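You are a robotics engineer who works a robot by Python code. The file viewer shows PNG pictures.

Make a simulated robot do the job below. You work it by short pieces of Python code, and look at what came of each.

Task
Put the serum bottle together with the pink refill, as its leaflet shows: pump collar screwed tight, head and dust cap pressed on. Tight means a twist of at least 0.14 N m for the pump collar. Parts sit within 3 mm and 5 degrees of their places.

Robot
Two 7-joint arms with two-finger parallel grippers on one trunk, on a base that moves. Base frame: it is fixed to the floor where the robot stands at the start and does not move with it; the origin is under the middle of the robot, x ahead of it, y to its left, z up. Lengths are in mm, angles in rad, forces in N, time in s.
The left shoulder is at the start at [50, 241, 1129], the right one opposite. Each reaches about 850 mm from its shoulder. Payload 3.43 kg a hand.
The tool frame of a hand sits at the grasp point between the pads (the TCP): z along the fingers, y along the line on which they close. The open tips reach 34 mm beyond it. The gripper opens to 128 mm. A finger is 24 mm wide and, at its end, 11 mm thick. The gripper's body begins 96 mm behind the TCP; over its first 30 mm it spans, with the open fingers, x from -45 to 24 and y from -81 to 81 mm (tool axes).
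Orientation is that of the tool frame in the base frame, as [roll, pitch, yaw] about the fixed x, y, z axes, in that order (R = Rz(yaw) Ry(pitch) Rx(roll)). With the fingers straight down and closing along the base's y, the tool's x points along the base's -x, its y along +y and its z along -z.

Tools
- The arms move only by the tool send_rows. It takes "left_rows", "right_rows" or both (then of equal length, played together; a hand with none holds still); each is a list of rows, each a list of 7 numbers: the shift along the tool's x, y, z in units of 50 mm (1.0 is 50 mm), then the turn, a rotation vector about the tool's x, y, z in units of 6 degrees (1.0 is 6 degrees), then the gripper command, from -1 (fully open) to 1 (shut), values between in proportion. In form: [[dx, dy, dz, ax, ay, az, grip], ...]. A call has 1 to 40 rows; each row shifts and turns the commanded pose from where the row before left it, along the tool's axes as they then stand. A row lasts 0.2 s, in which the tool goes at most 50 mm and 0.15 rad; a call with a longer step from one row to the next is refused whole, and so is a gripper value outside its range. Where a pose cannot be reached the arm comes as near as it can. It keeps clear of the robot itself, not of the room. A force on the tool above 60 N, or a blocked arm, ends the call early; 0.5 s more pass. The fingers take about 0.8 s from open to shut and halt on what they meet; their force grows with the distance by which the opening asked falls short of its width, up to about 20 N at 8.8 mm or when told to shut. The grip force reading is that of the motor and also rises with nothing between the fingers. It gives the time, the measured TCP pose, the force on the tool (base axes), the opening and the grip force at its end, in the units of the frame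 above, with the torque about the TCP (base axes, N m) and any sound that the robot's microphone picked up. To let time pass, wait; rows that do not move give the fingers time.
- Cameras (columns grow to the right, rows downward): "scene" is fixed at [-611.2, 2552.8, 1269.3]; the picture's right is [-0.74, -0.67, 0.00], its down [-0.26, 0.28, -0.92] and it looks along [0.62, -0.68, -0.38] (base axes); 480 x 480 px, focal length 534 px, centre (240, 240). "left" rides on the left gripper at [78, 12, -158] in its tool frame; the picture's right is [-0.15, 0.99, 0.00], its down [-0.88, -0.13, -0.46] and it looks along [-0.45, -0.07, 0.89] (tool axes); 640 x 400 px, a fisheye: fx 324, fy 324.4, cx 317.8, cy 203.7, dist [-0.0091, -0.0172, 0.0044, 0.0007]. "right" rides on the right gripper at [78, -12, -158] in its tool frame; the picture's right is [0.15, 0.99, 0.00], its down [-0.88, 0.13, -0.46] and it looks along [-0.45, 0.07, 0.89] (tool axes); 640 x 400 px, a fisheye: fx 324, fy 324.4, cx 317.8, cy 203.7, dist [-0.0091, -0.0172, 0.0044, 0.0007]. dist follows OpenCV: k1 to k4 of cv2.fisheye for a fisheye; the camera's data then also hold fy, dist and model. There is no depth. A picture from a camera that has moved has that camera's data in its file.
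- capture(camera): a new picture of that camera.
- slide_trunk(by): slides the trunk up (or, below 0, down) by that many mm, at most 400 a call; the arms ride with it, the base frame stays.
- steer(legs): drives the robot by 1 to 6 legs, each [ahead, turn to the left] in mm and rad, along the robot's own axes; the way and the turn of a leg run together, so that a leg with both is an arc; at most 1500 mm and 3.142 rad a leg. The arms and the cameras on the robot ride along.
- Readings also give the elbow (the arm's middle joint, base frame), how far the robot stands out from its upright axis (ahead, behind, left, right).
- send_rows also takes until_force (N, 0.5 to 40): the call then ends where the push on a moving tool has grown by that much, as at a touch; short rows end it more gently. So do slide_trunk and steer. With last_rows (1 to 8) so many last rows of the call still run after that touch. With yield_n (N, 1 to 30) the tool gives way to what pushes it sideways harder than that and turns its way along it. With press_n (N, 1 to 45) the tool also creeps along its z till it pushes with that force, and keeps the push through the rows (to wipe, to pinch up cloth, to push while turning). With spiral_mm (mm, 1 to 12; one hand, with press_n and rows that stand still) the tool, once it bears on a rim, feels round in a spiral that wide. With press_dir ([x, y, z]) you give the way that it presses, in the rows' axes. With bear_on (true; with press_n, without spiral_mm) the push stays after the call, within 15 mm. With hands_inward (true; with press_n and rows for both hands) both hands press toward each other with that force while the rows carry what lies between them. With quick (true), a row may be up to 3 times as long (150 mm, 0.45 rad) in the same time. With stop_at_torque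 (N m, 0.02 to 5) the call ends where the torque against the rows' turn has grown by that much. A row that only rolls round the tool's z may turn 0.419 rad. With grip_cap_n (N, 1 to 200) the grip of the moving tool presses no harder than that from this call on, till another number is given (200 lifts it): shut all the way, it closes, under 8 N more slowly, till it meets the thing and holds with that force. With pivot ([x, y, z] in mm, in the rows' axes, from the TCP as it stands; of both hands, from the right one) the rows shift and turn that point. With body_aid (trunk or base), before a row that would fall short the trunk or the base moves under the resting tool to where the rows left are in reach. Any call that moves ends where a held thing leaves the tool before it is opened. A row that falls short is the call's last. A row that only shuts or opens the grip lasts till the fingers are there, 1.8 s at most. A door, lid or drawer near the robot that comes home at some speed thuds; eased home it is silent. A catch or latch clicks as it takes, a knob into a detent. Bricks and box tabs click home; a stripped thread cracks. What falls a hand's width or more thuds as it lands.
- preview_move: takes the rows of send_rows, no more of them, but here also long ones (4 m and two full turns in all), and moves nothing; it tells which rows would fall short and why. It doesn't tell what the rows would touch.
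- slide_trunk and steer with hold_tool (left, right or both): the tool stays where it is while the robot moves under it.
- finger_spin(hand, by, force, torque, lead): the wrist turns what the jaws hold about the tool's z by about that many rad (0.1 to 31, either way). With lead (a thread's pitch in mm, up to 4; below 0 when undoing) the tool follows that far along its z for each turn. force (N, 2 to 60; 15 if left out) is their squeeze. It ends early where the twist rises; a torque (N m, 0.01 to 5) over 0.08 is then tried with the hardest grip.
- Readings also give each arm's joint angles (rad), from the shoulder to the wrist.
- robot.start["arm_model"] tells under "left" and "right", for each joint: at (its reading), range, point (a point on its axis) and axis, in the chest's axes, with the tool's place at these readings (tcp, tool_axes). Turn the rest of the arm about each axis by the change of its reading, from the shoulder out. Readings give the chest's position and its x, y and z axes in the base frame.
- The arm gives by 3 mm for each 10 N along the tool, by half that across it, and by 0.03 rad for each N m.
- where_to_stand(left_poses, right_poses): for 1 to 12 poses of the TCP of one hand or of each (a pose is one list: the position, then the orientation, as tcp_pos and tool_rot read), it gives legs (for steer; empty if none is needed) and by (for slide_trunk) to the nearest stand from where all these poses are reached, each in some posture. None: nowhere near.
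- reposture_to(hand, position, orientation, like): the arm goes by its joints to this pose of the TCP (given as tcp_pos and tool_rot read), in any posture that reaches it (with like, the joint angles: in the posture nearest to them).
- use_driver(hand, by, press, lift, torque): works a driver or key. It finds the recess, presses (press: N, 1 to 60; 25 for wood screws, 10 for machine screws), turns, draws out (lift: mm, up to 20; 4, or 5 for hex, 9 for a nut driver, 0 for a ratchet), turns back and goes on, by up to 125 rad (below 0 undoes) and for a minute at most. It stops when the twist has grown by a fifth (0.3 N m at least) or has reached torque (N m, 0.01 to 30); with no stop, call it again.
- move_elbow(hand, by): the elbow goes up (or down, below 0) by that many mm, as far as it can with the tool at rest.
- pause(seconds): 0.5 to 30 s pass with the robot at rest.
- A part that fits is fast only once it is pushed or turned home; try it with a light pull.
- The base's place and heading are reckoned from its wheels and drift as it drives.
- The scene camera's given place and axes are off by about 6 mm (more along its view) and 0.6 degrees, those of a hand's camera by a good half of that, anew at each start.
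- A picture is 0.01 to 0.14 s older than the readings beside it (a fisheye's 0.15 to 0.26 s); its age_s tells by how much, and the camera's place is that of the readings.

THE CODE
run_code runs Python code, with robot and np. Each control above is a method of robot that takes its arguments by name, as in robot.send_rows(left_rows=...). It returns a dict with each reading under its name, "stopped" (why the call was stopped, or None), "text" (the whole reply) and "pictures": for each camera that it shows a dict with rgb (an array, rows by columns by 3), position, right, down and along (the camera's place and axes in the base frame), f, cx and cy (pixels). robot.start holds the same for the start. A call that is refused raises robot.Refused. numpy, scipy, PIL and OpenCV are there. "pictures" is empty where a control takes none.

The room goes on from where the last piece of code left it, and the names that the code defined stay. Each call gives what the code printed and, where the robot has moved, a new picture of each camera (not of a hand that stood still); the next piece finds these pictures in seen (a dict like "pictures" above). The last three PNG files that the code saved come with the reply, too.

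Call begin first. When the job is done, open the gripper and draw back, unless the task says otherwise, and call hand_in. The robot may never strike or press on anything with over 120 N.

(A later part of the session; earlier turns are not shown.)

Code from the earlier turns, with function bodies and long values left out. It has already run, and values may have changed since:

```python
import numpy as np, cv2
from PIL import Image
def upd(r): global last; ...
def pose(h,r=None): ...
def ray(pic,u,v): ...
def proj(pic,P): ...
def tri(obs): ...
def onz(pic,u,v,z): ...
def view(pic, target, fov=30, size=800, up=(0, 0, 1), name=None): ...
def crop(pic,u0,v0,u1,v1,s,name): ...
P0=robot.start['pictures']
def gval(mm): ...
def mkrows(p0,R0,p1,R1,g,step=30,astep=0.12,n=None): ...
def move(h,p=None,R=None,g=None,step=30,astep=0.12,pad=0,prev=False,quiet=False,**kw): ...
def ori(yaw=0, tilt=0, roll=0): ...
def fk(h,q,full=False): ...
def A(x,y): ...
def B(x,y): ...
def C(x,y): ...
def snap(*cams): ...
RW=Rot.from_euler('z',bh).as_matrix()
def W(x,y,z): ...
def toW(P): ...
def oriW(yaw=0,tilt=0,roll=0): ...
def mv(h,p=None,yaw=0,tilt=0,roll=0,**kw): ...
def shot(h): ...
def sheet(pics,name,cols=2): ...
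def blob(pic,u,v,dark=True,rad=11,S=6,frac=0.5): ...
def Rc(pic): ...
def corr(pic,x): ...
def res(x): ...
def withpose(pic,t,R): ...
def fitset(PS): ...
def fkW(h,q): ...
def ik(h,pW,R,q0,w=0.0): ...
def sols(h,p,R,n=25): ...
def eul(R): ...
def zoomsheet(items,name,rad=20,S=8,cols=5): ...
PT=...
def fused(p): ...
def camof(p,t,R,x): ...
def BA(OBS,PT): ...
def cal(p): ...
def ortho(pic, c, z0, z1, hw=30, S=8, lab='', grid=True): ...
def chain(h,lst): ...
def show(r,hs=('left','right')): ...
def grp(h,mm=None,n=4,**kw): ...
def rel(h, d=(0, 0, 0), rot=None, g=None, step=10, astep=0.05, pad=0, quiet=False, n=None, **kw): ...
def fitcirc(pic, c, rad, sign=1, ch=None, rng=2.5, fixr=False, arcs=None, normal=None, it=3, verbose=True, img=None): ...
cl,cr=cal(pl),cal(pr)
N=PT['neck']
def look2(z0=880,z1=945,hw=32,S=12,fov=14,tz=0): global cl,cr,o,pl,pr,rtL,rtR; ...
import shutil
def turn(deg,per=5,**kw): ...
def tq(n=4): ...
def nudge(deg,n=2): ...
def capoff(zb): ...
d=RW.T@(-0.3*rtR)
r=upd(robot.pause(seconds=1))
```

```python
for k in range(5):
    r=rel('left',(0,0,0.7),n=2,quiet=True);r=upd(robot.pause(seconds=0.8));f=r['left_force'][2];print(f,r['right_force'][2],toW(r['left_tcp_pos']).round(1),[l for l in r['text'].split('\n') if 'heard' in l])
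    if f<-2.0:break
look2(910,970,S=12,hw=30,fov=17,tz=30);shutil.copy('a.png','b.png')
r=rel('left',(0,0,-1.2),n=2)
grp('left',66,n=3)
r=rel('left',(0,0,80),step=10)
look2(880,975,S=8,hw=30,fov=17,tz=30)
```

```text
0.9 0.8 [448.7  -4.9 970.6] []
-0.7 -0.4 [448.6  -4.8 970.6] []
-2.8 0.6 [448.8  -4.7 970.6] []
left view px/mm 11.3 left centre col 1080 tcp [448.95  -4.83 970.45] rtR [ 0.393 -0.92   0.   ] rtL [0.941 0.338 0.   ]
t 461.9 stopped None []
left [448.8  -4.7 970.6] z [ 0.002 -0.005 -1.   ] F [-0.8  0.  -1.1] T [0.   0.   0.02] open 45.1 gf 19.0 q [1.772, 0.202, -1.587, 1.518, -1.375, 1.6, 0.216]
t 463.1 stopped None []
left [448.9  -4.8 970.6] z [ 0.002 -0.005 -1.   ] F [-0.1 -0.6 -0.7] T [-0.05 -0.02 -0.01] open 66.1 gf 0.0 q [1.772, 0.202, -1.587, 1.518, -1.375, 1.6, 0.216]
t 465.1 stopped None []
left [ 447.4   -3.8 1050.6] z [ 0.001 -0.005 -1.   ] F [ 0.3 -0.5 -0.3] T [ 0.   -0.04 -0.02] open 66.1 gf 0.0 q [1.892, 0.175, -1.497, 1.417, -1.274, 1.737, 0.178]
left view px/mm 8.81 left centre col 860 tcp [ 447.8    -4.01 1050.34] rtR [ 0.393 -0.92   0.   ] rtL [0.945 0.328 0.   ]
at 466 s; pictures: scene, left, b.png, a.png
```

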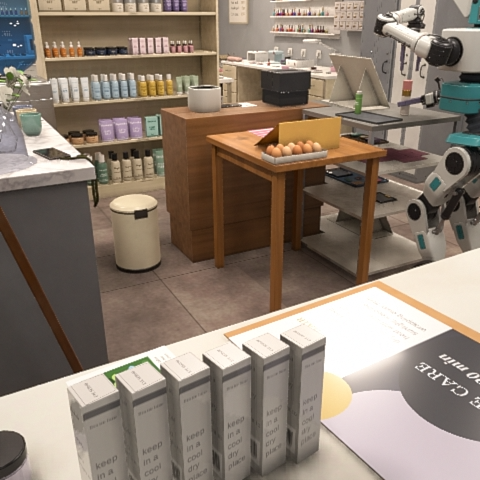

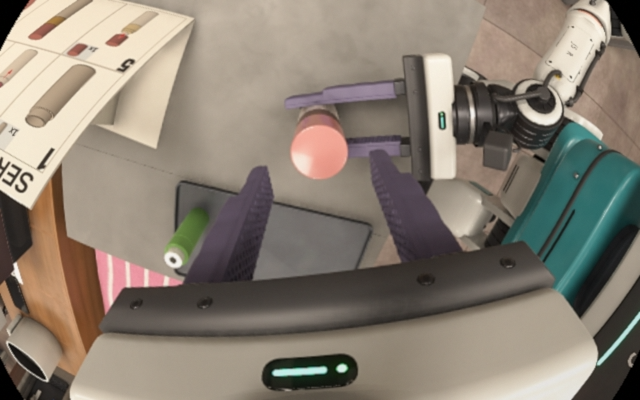

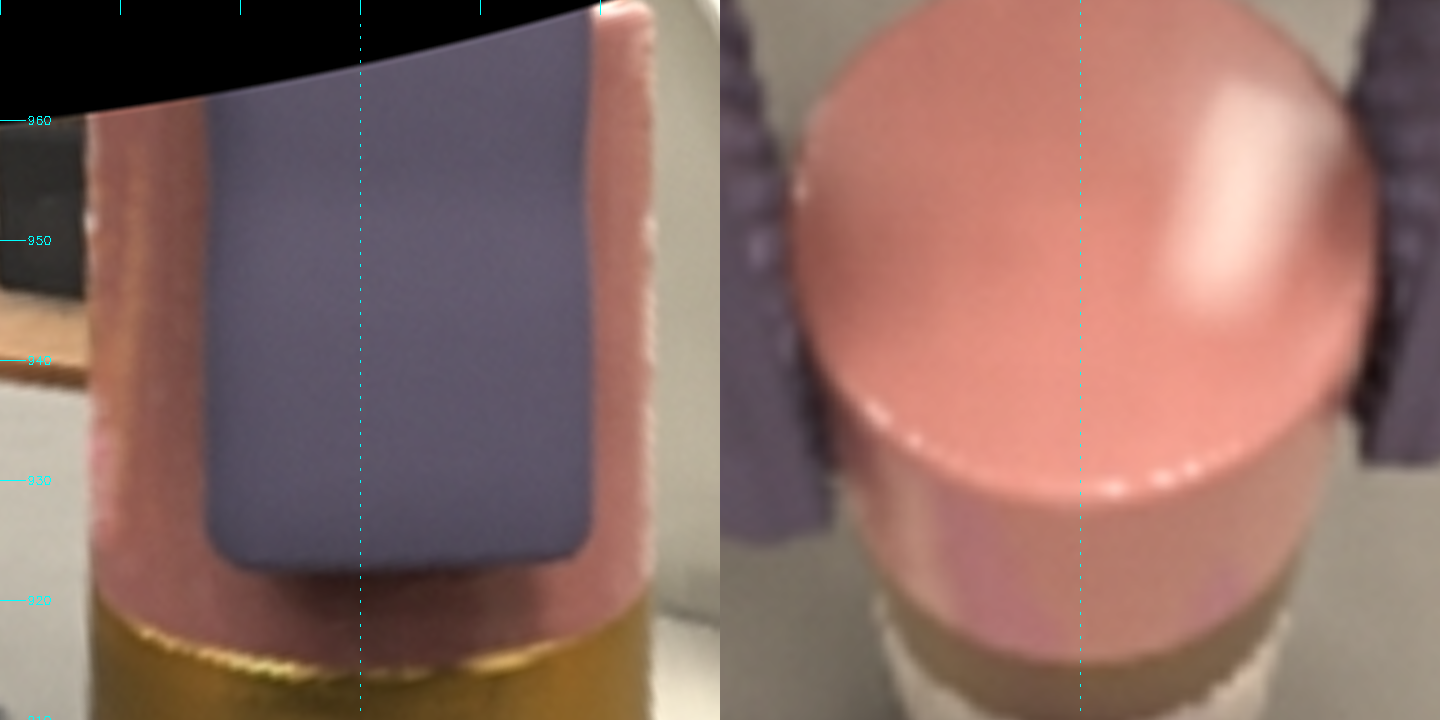

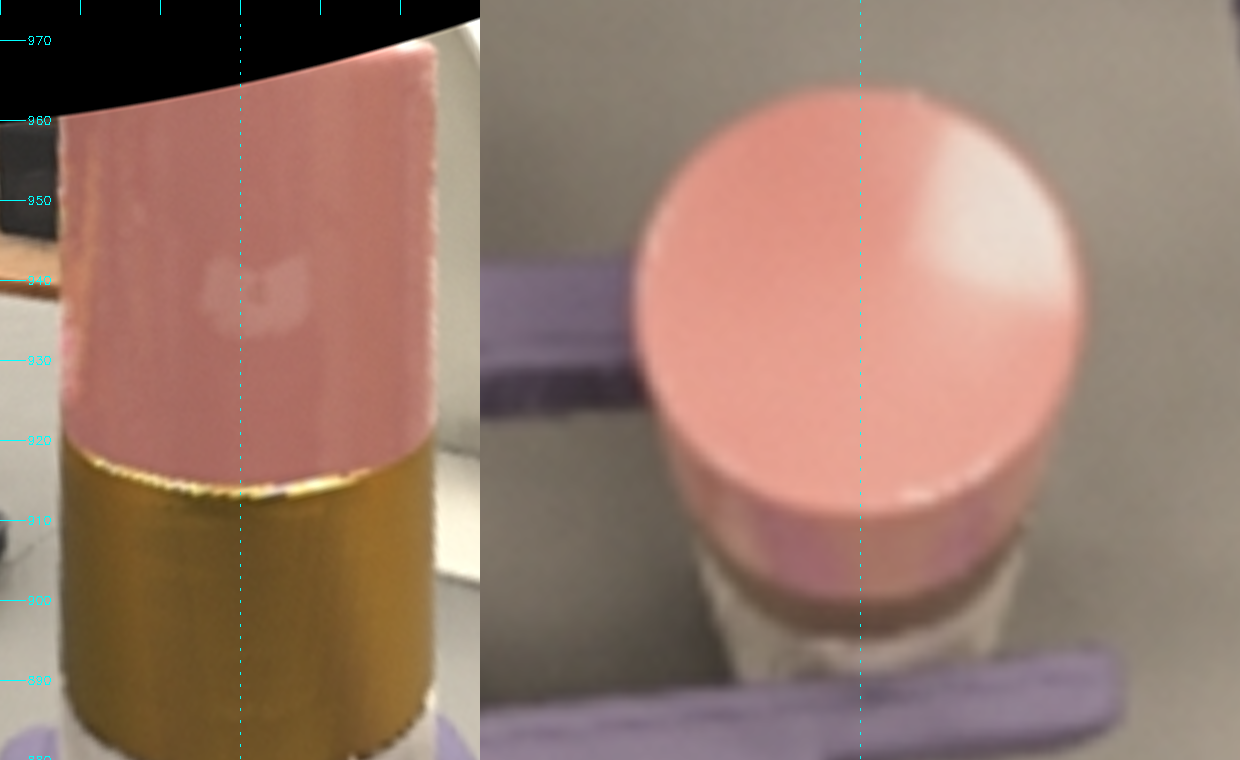

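```python
r=mv('left',(400,200,1080),60,0,step=20,g=-1.)
chain('right',[((480,-38,874),24,75,180),((515,-71,874),20,75,180),((515,-71,862),20,75,180),((440,-98,880),20,75,180)])
r=rel('right',(0,0,12),step=4)
r=rel('right',(70,-65.5,0),rot=(0,0,-8),step=7,astep=0.03)
r=rel('right',(0,0,-16),step=1.0,until_force=3)
r=upd(robot.pause(seconds=0.8));show(r,('right',))
```

```text
t 468.8 stopped None []
left [ 400.   200.5 1080.8] z [-0.001  0.001 -1.   ] F [ 0.  -0.3  1.1] T [-0.01 -0.    0.01] open 128.1 gf 0.1 q [2.023, 0.81, -1.52, 1.859, -1.154, 1.836, -0.986]
(480, -38, 874) 24 [ 0.187  0.494 -0.85   2.192 -0.351 -0.842 -2.32 ] 0.0 elbow [ 115. -375.  856.] wrist [ 272. -131.  935.]
(515, -71, 874) 20 [ 0.226  0.519 -0.787  2.132 -0.309 -0.826 -2.295] 0.0 elbow [ 126. -383.  863.] wrist [ 301. -149.  935.]
(515, -71, 862) 20 [ 0.204  0.513 -0.786  2.104 -0.34  -0.79  -2.279] 0.0 elbow [ 120. -381.  861.] wrist [ 301. -149.  923.]
(440, -98, 880) 20 [-0.011  0.655 -0.748  2.375 -0.435 -0.849 -2.239] 0.0 elbow [  62. -419.  875.] wrist [ 226. -176.  941.]
t 469.7 stopped None []
right [446.1  -5.5 873.7] z [ 0.855  0.449 -0.259] F [-0.7 -0.7 -2.2] T [-0.02 -0.03  0.  ] open 44.9 gf 18.5 q [0.147, 0.454, -0.925, 2.234, -0.412, -0.859, -2.349]
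t 472.8 stopped None []
right [516.6 -72.  874. ] z [ 0.909  0.327 -0.257] F [-0.3  1.2 -1.8] T [-0.05  0.05  0.02] open 44.9 gf 18.5 q [0.23, 0.518, -0.799, 2.131, -0.326, -0.834, -2.281]
t 476.2 stopped stopped in row 14 (right hand): the force on the tool changed by as much as was asked; the commanded pose now lies on the row's line, as far along as the tool got ["stopped in row 14 (right hand): the force on the tool changed by as much as was asked; the commanded pose now lies on the row's line, as far along as the tool got"]
right [517.5 -71.3 862.4] z [ 0.91   0.325 -0.257] F [ 0.8  0.6 -0.4] T [0.02 0.02 0.  ] open 44.9 gf 18.9 q [0.197, 0.501, -0.787, 2.096, -0.358, -0.787, -2.278]
t 477.0 stopped None []
right [517.5 -71.3 862.4] z [ 0.91   0.325 -0.257] F [ 0.  -0.1  0.3] T [0.04 0.   0.03] open 44.9 gf 19.3 q [0.197, 0.501, -0.787, 2.096, -0.358, -0.789, -2.278]
at 477 s; pictures: scene, right, left
```

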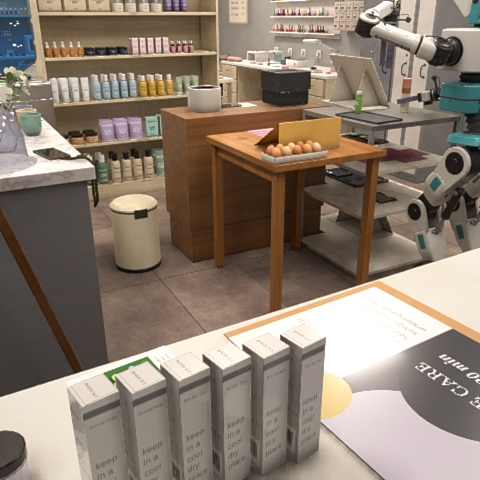

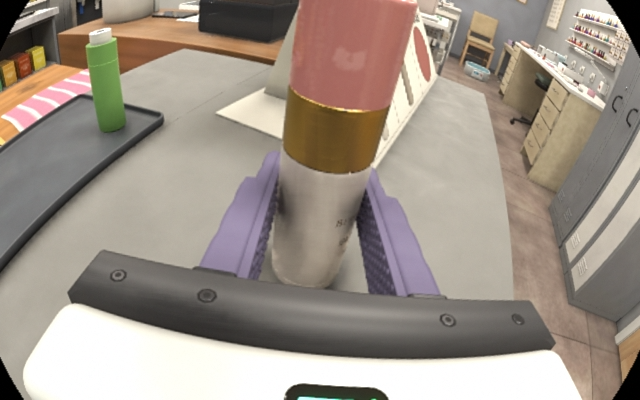

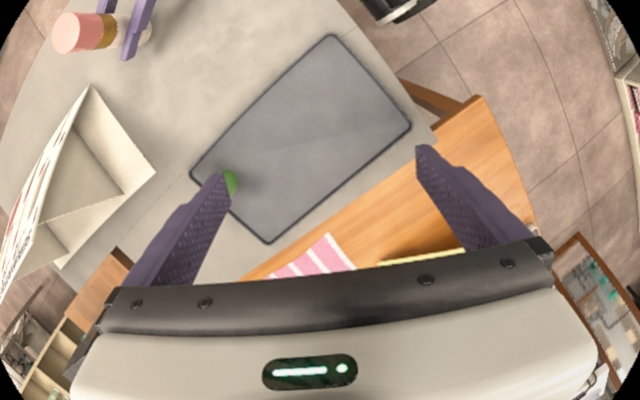

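```python
grp('right',52,n=3)
grp('right',128,n=4)
for k in range(3):
    r=rel('right',(-28*0.94,-28*0.34,0),step=6)
pr=shot('right');cr=cal(pr)
r=mv('left',(400,150,1090),-10,15,step=15,astep=0.08)
pl=shot('left');cl=cal(pl)
Pf=W(520.5,-70,900)
o=ortho(cr,Pf,780,985,hw=50,S=4)
v=view(cl,W(520,-70,890),35,820)
Image.fromarray(np.hstack([o['rgb'],v['rgb']])).save('a.png')
s=robot.capture(camera='scene')['pictures']['scene']['rgb']
Image.fromarray(np.hstack([cv2.resize(x[30:190,240:480],None,fx=4,fy=4,interpolation=cv2.INTER_CUBIC) for x in (P0['scene']['rgb'],s)])).save('b.png')
for cam in (cl,cr):
    uv=proj(cam,PT['green']);print('green predicted',uv)
```

```text
t 478.1 stopped None []
right [517.5 -71.3 862.4] z [ 0.909  0.327 -0.257] F [ 0.7  0.7 -0.4] T [-0.01  0.01 -0.01] open 51.6 gf 0.2 q [0.197, 0.501, -0.787, 2.096, -0.358, -0.789, -2.278]
t 480.1 stopped None []
right [517.5 -71.3 862.4] z [ 0.909  0.327 -0.257] F [-0.6  0.5  0. ] T [-0.02 -0.01 -0.01] open 127.5 gf 0.1 q [0.197, 0.501, -0.787, 2.096, -0.358, -0.789, -2.278]
t 481.4 stopped None []
right [489.2 -80.4 862.4] z [ 0.91   0.325 -0.257] F [ 0.1 -0.1 -0.2] T [ 0.01 -0.04 -0.04] open 127.5 gf 0.1 q [0.117, 0.552, -0.778, 2.182, -0.403, -0.796, -2.253]
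t 482.7 stopped None []
right [463.2 -88.9 861.9] z [ 0.909  0.327 -0.257] F [-0.8  0.1 -0.7] T [ 0.01  0.01 -0.05] open 127.5 gf 0.1 q [0.035, 0.595, -0.771, 2.258, -0.456, -0.801, -2.227]
t 484.0 stopped None []
right [439.1 -99.2 862.9] z [ 0.909  0.326 -0.259] F [-0.1  0.1  0. ] T [ 0.04 -0.01  0.  ] open 127.5 gf 0.0 q [-0.059, 0.646, -0.756, 2.332, -0.518, -0.796, -2.192]
t 488.2 stopped None []
left [ 399.8  149.9 1089.9] z [ 0.253 -0.045 -0.966] F [-0.2 -0.5  0. ] T [ 0.02 -0.    0.  ] open 128.1 gf 0.0 q [1.948, 0.757, -1.347, 2.047, -1.337, 1.756, -1.984]
green predicted [388.792 195.076]
green predicted [139.578  13.862]
at 489 s; pictures: scene, right, left, a.png, b.png
```

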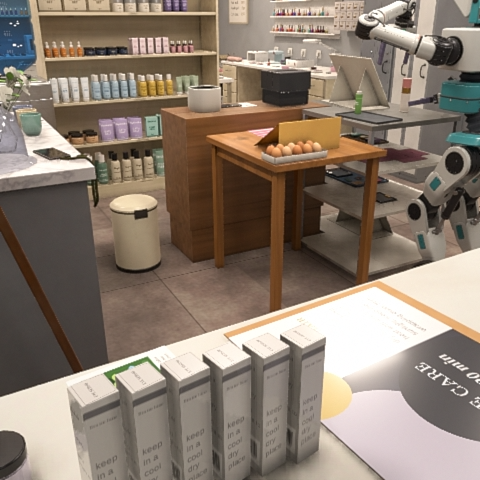

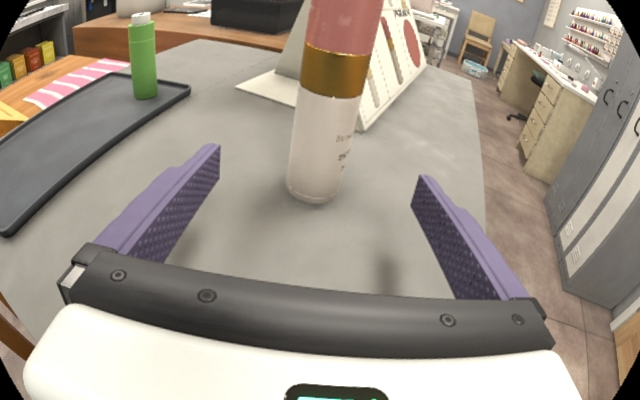

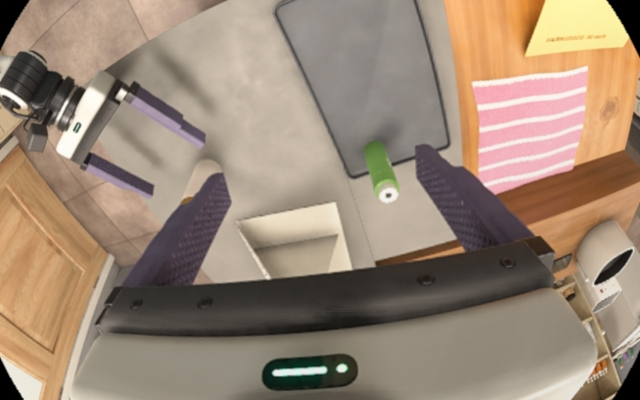

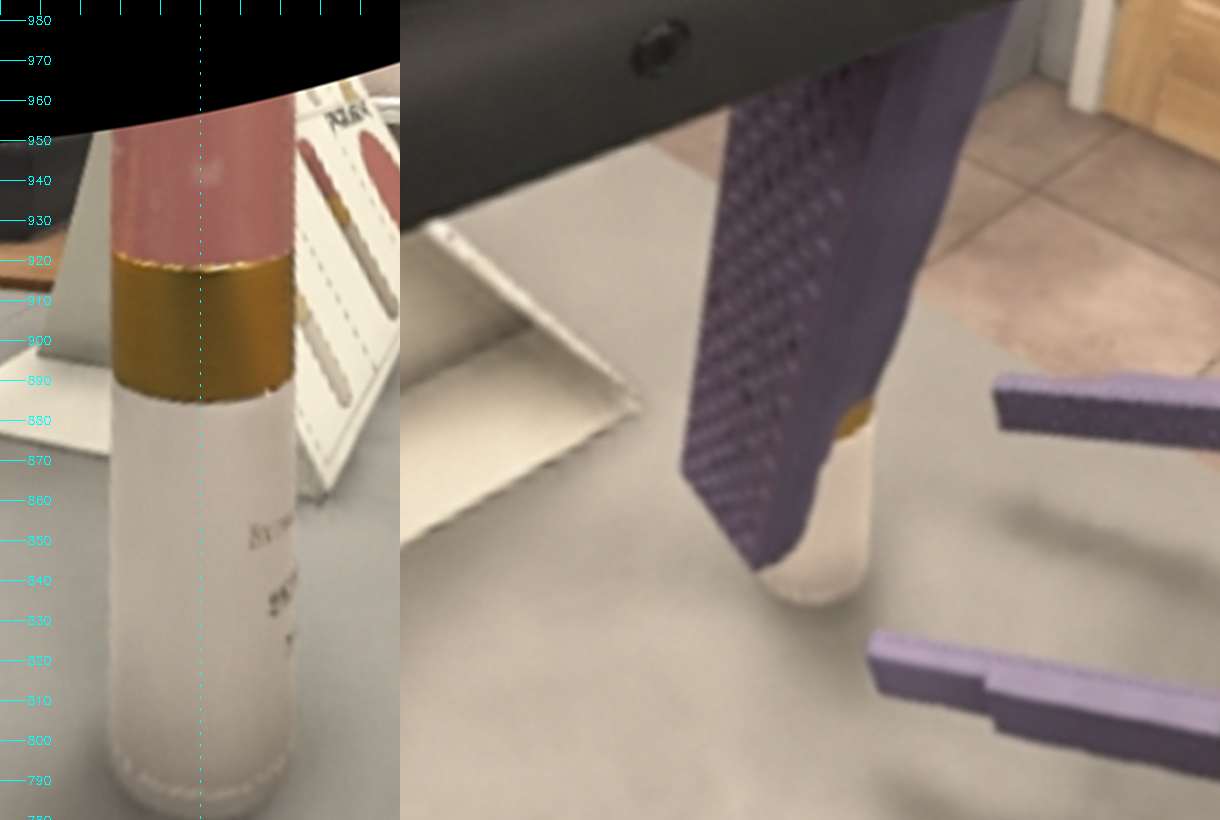

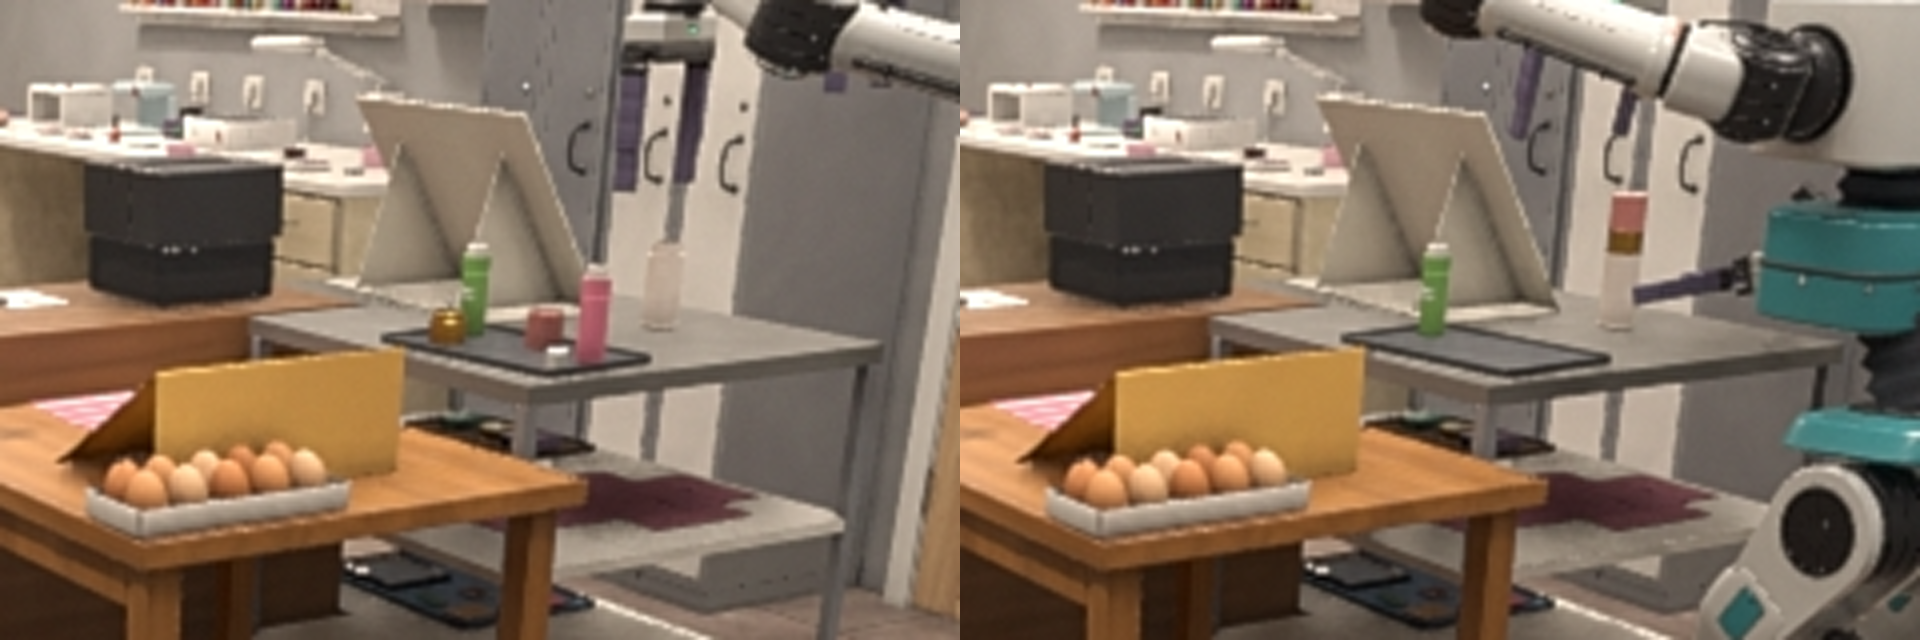

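```python
r=upd(robot.steer(legs=[[-130,0]]));show(r)
r=upd(robot.pause(seconds=2))
pr=shot('right');cr=cal(pr)
v=view(cr,W(520.5,-70,880),36,800,name='a.png')
```

```text
t 490.2 stopped None []
left [ 269.5  148.8 1090.4] z [ 0.253 -0.044 -0.966] F [ 0.2 -0.6  0.1] T [ 0.01 -0.02 -0.01] open 128.1 gf 0.1 q [1.948, 0.757, -1.347, 2.047, -1.337, 1.756, -1.981]
right [ 307.9 -100.1  862.9] z [ 0.91   0.326 -0.258] F [-1.3 -1.  -0.3] T [0.01 0.   0.05] open 127.5 gf 0.1 q [-0.061, 0.644, -0.756, 2.325, -0.525, -0.789, -2.189]
at 493 s; pictures: scene, right, left, a.png
```

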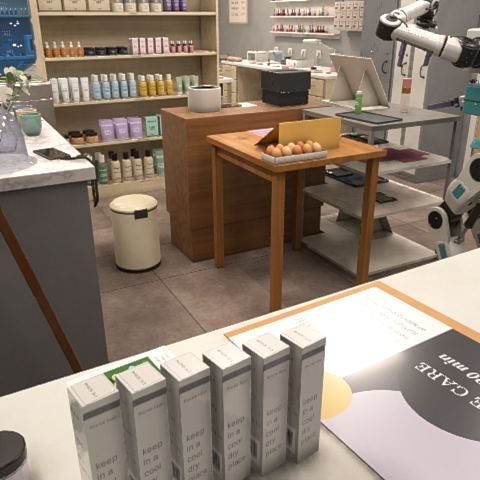

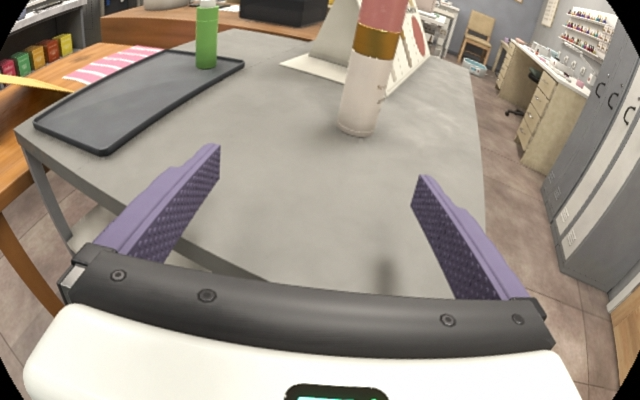

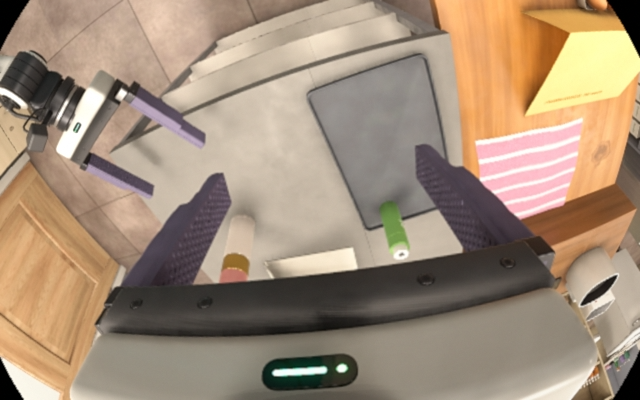

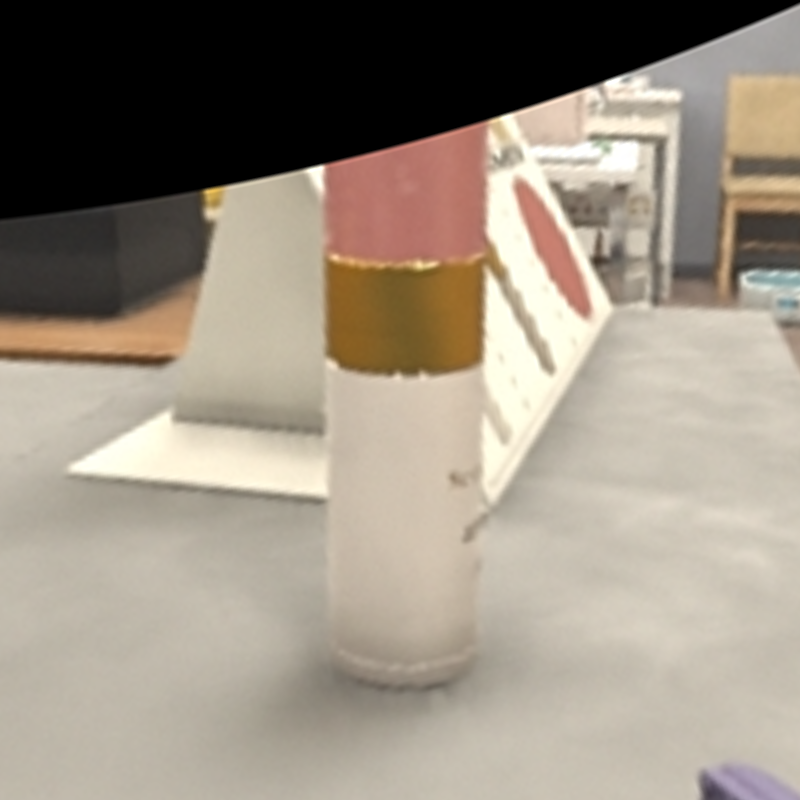

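Request:
hand_in()

```text
Handed in.
```

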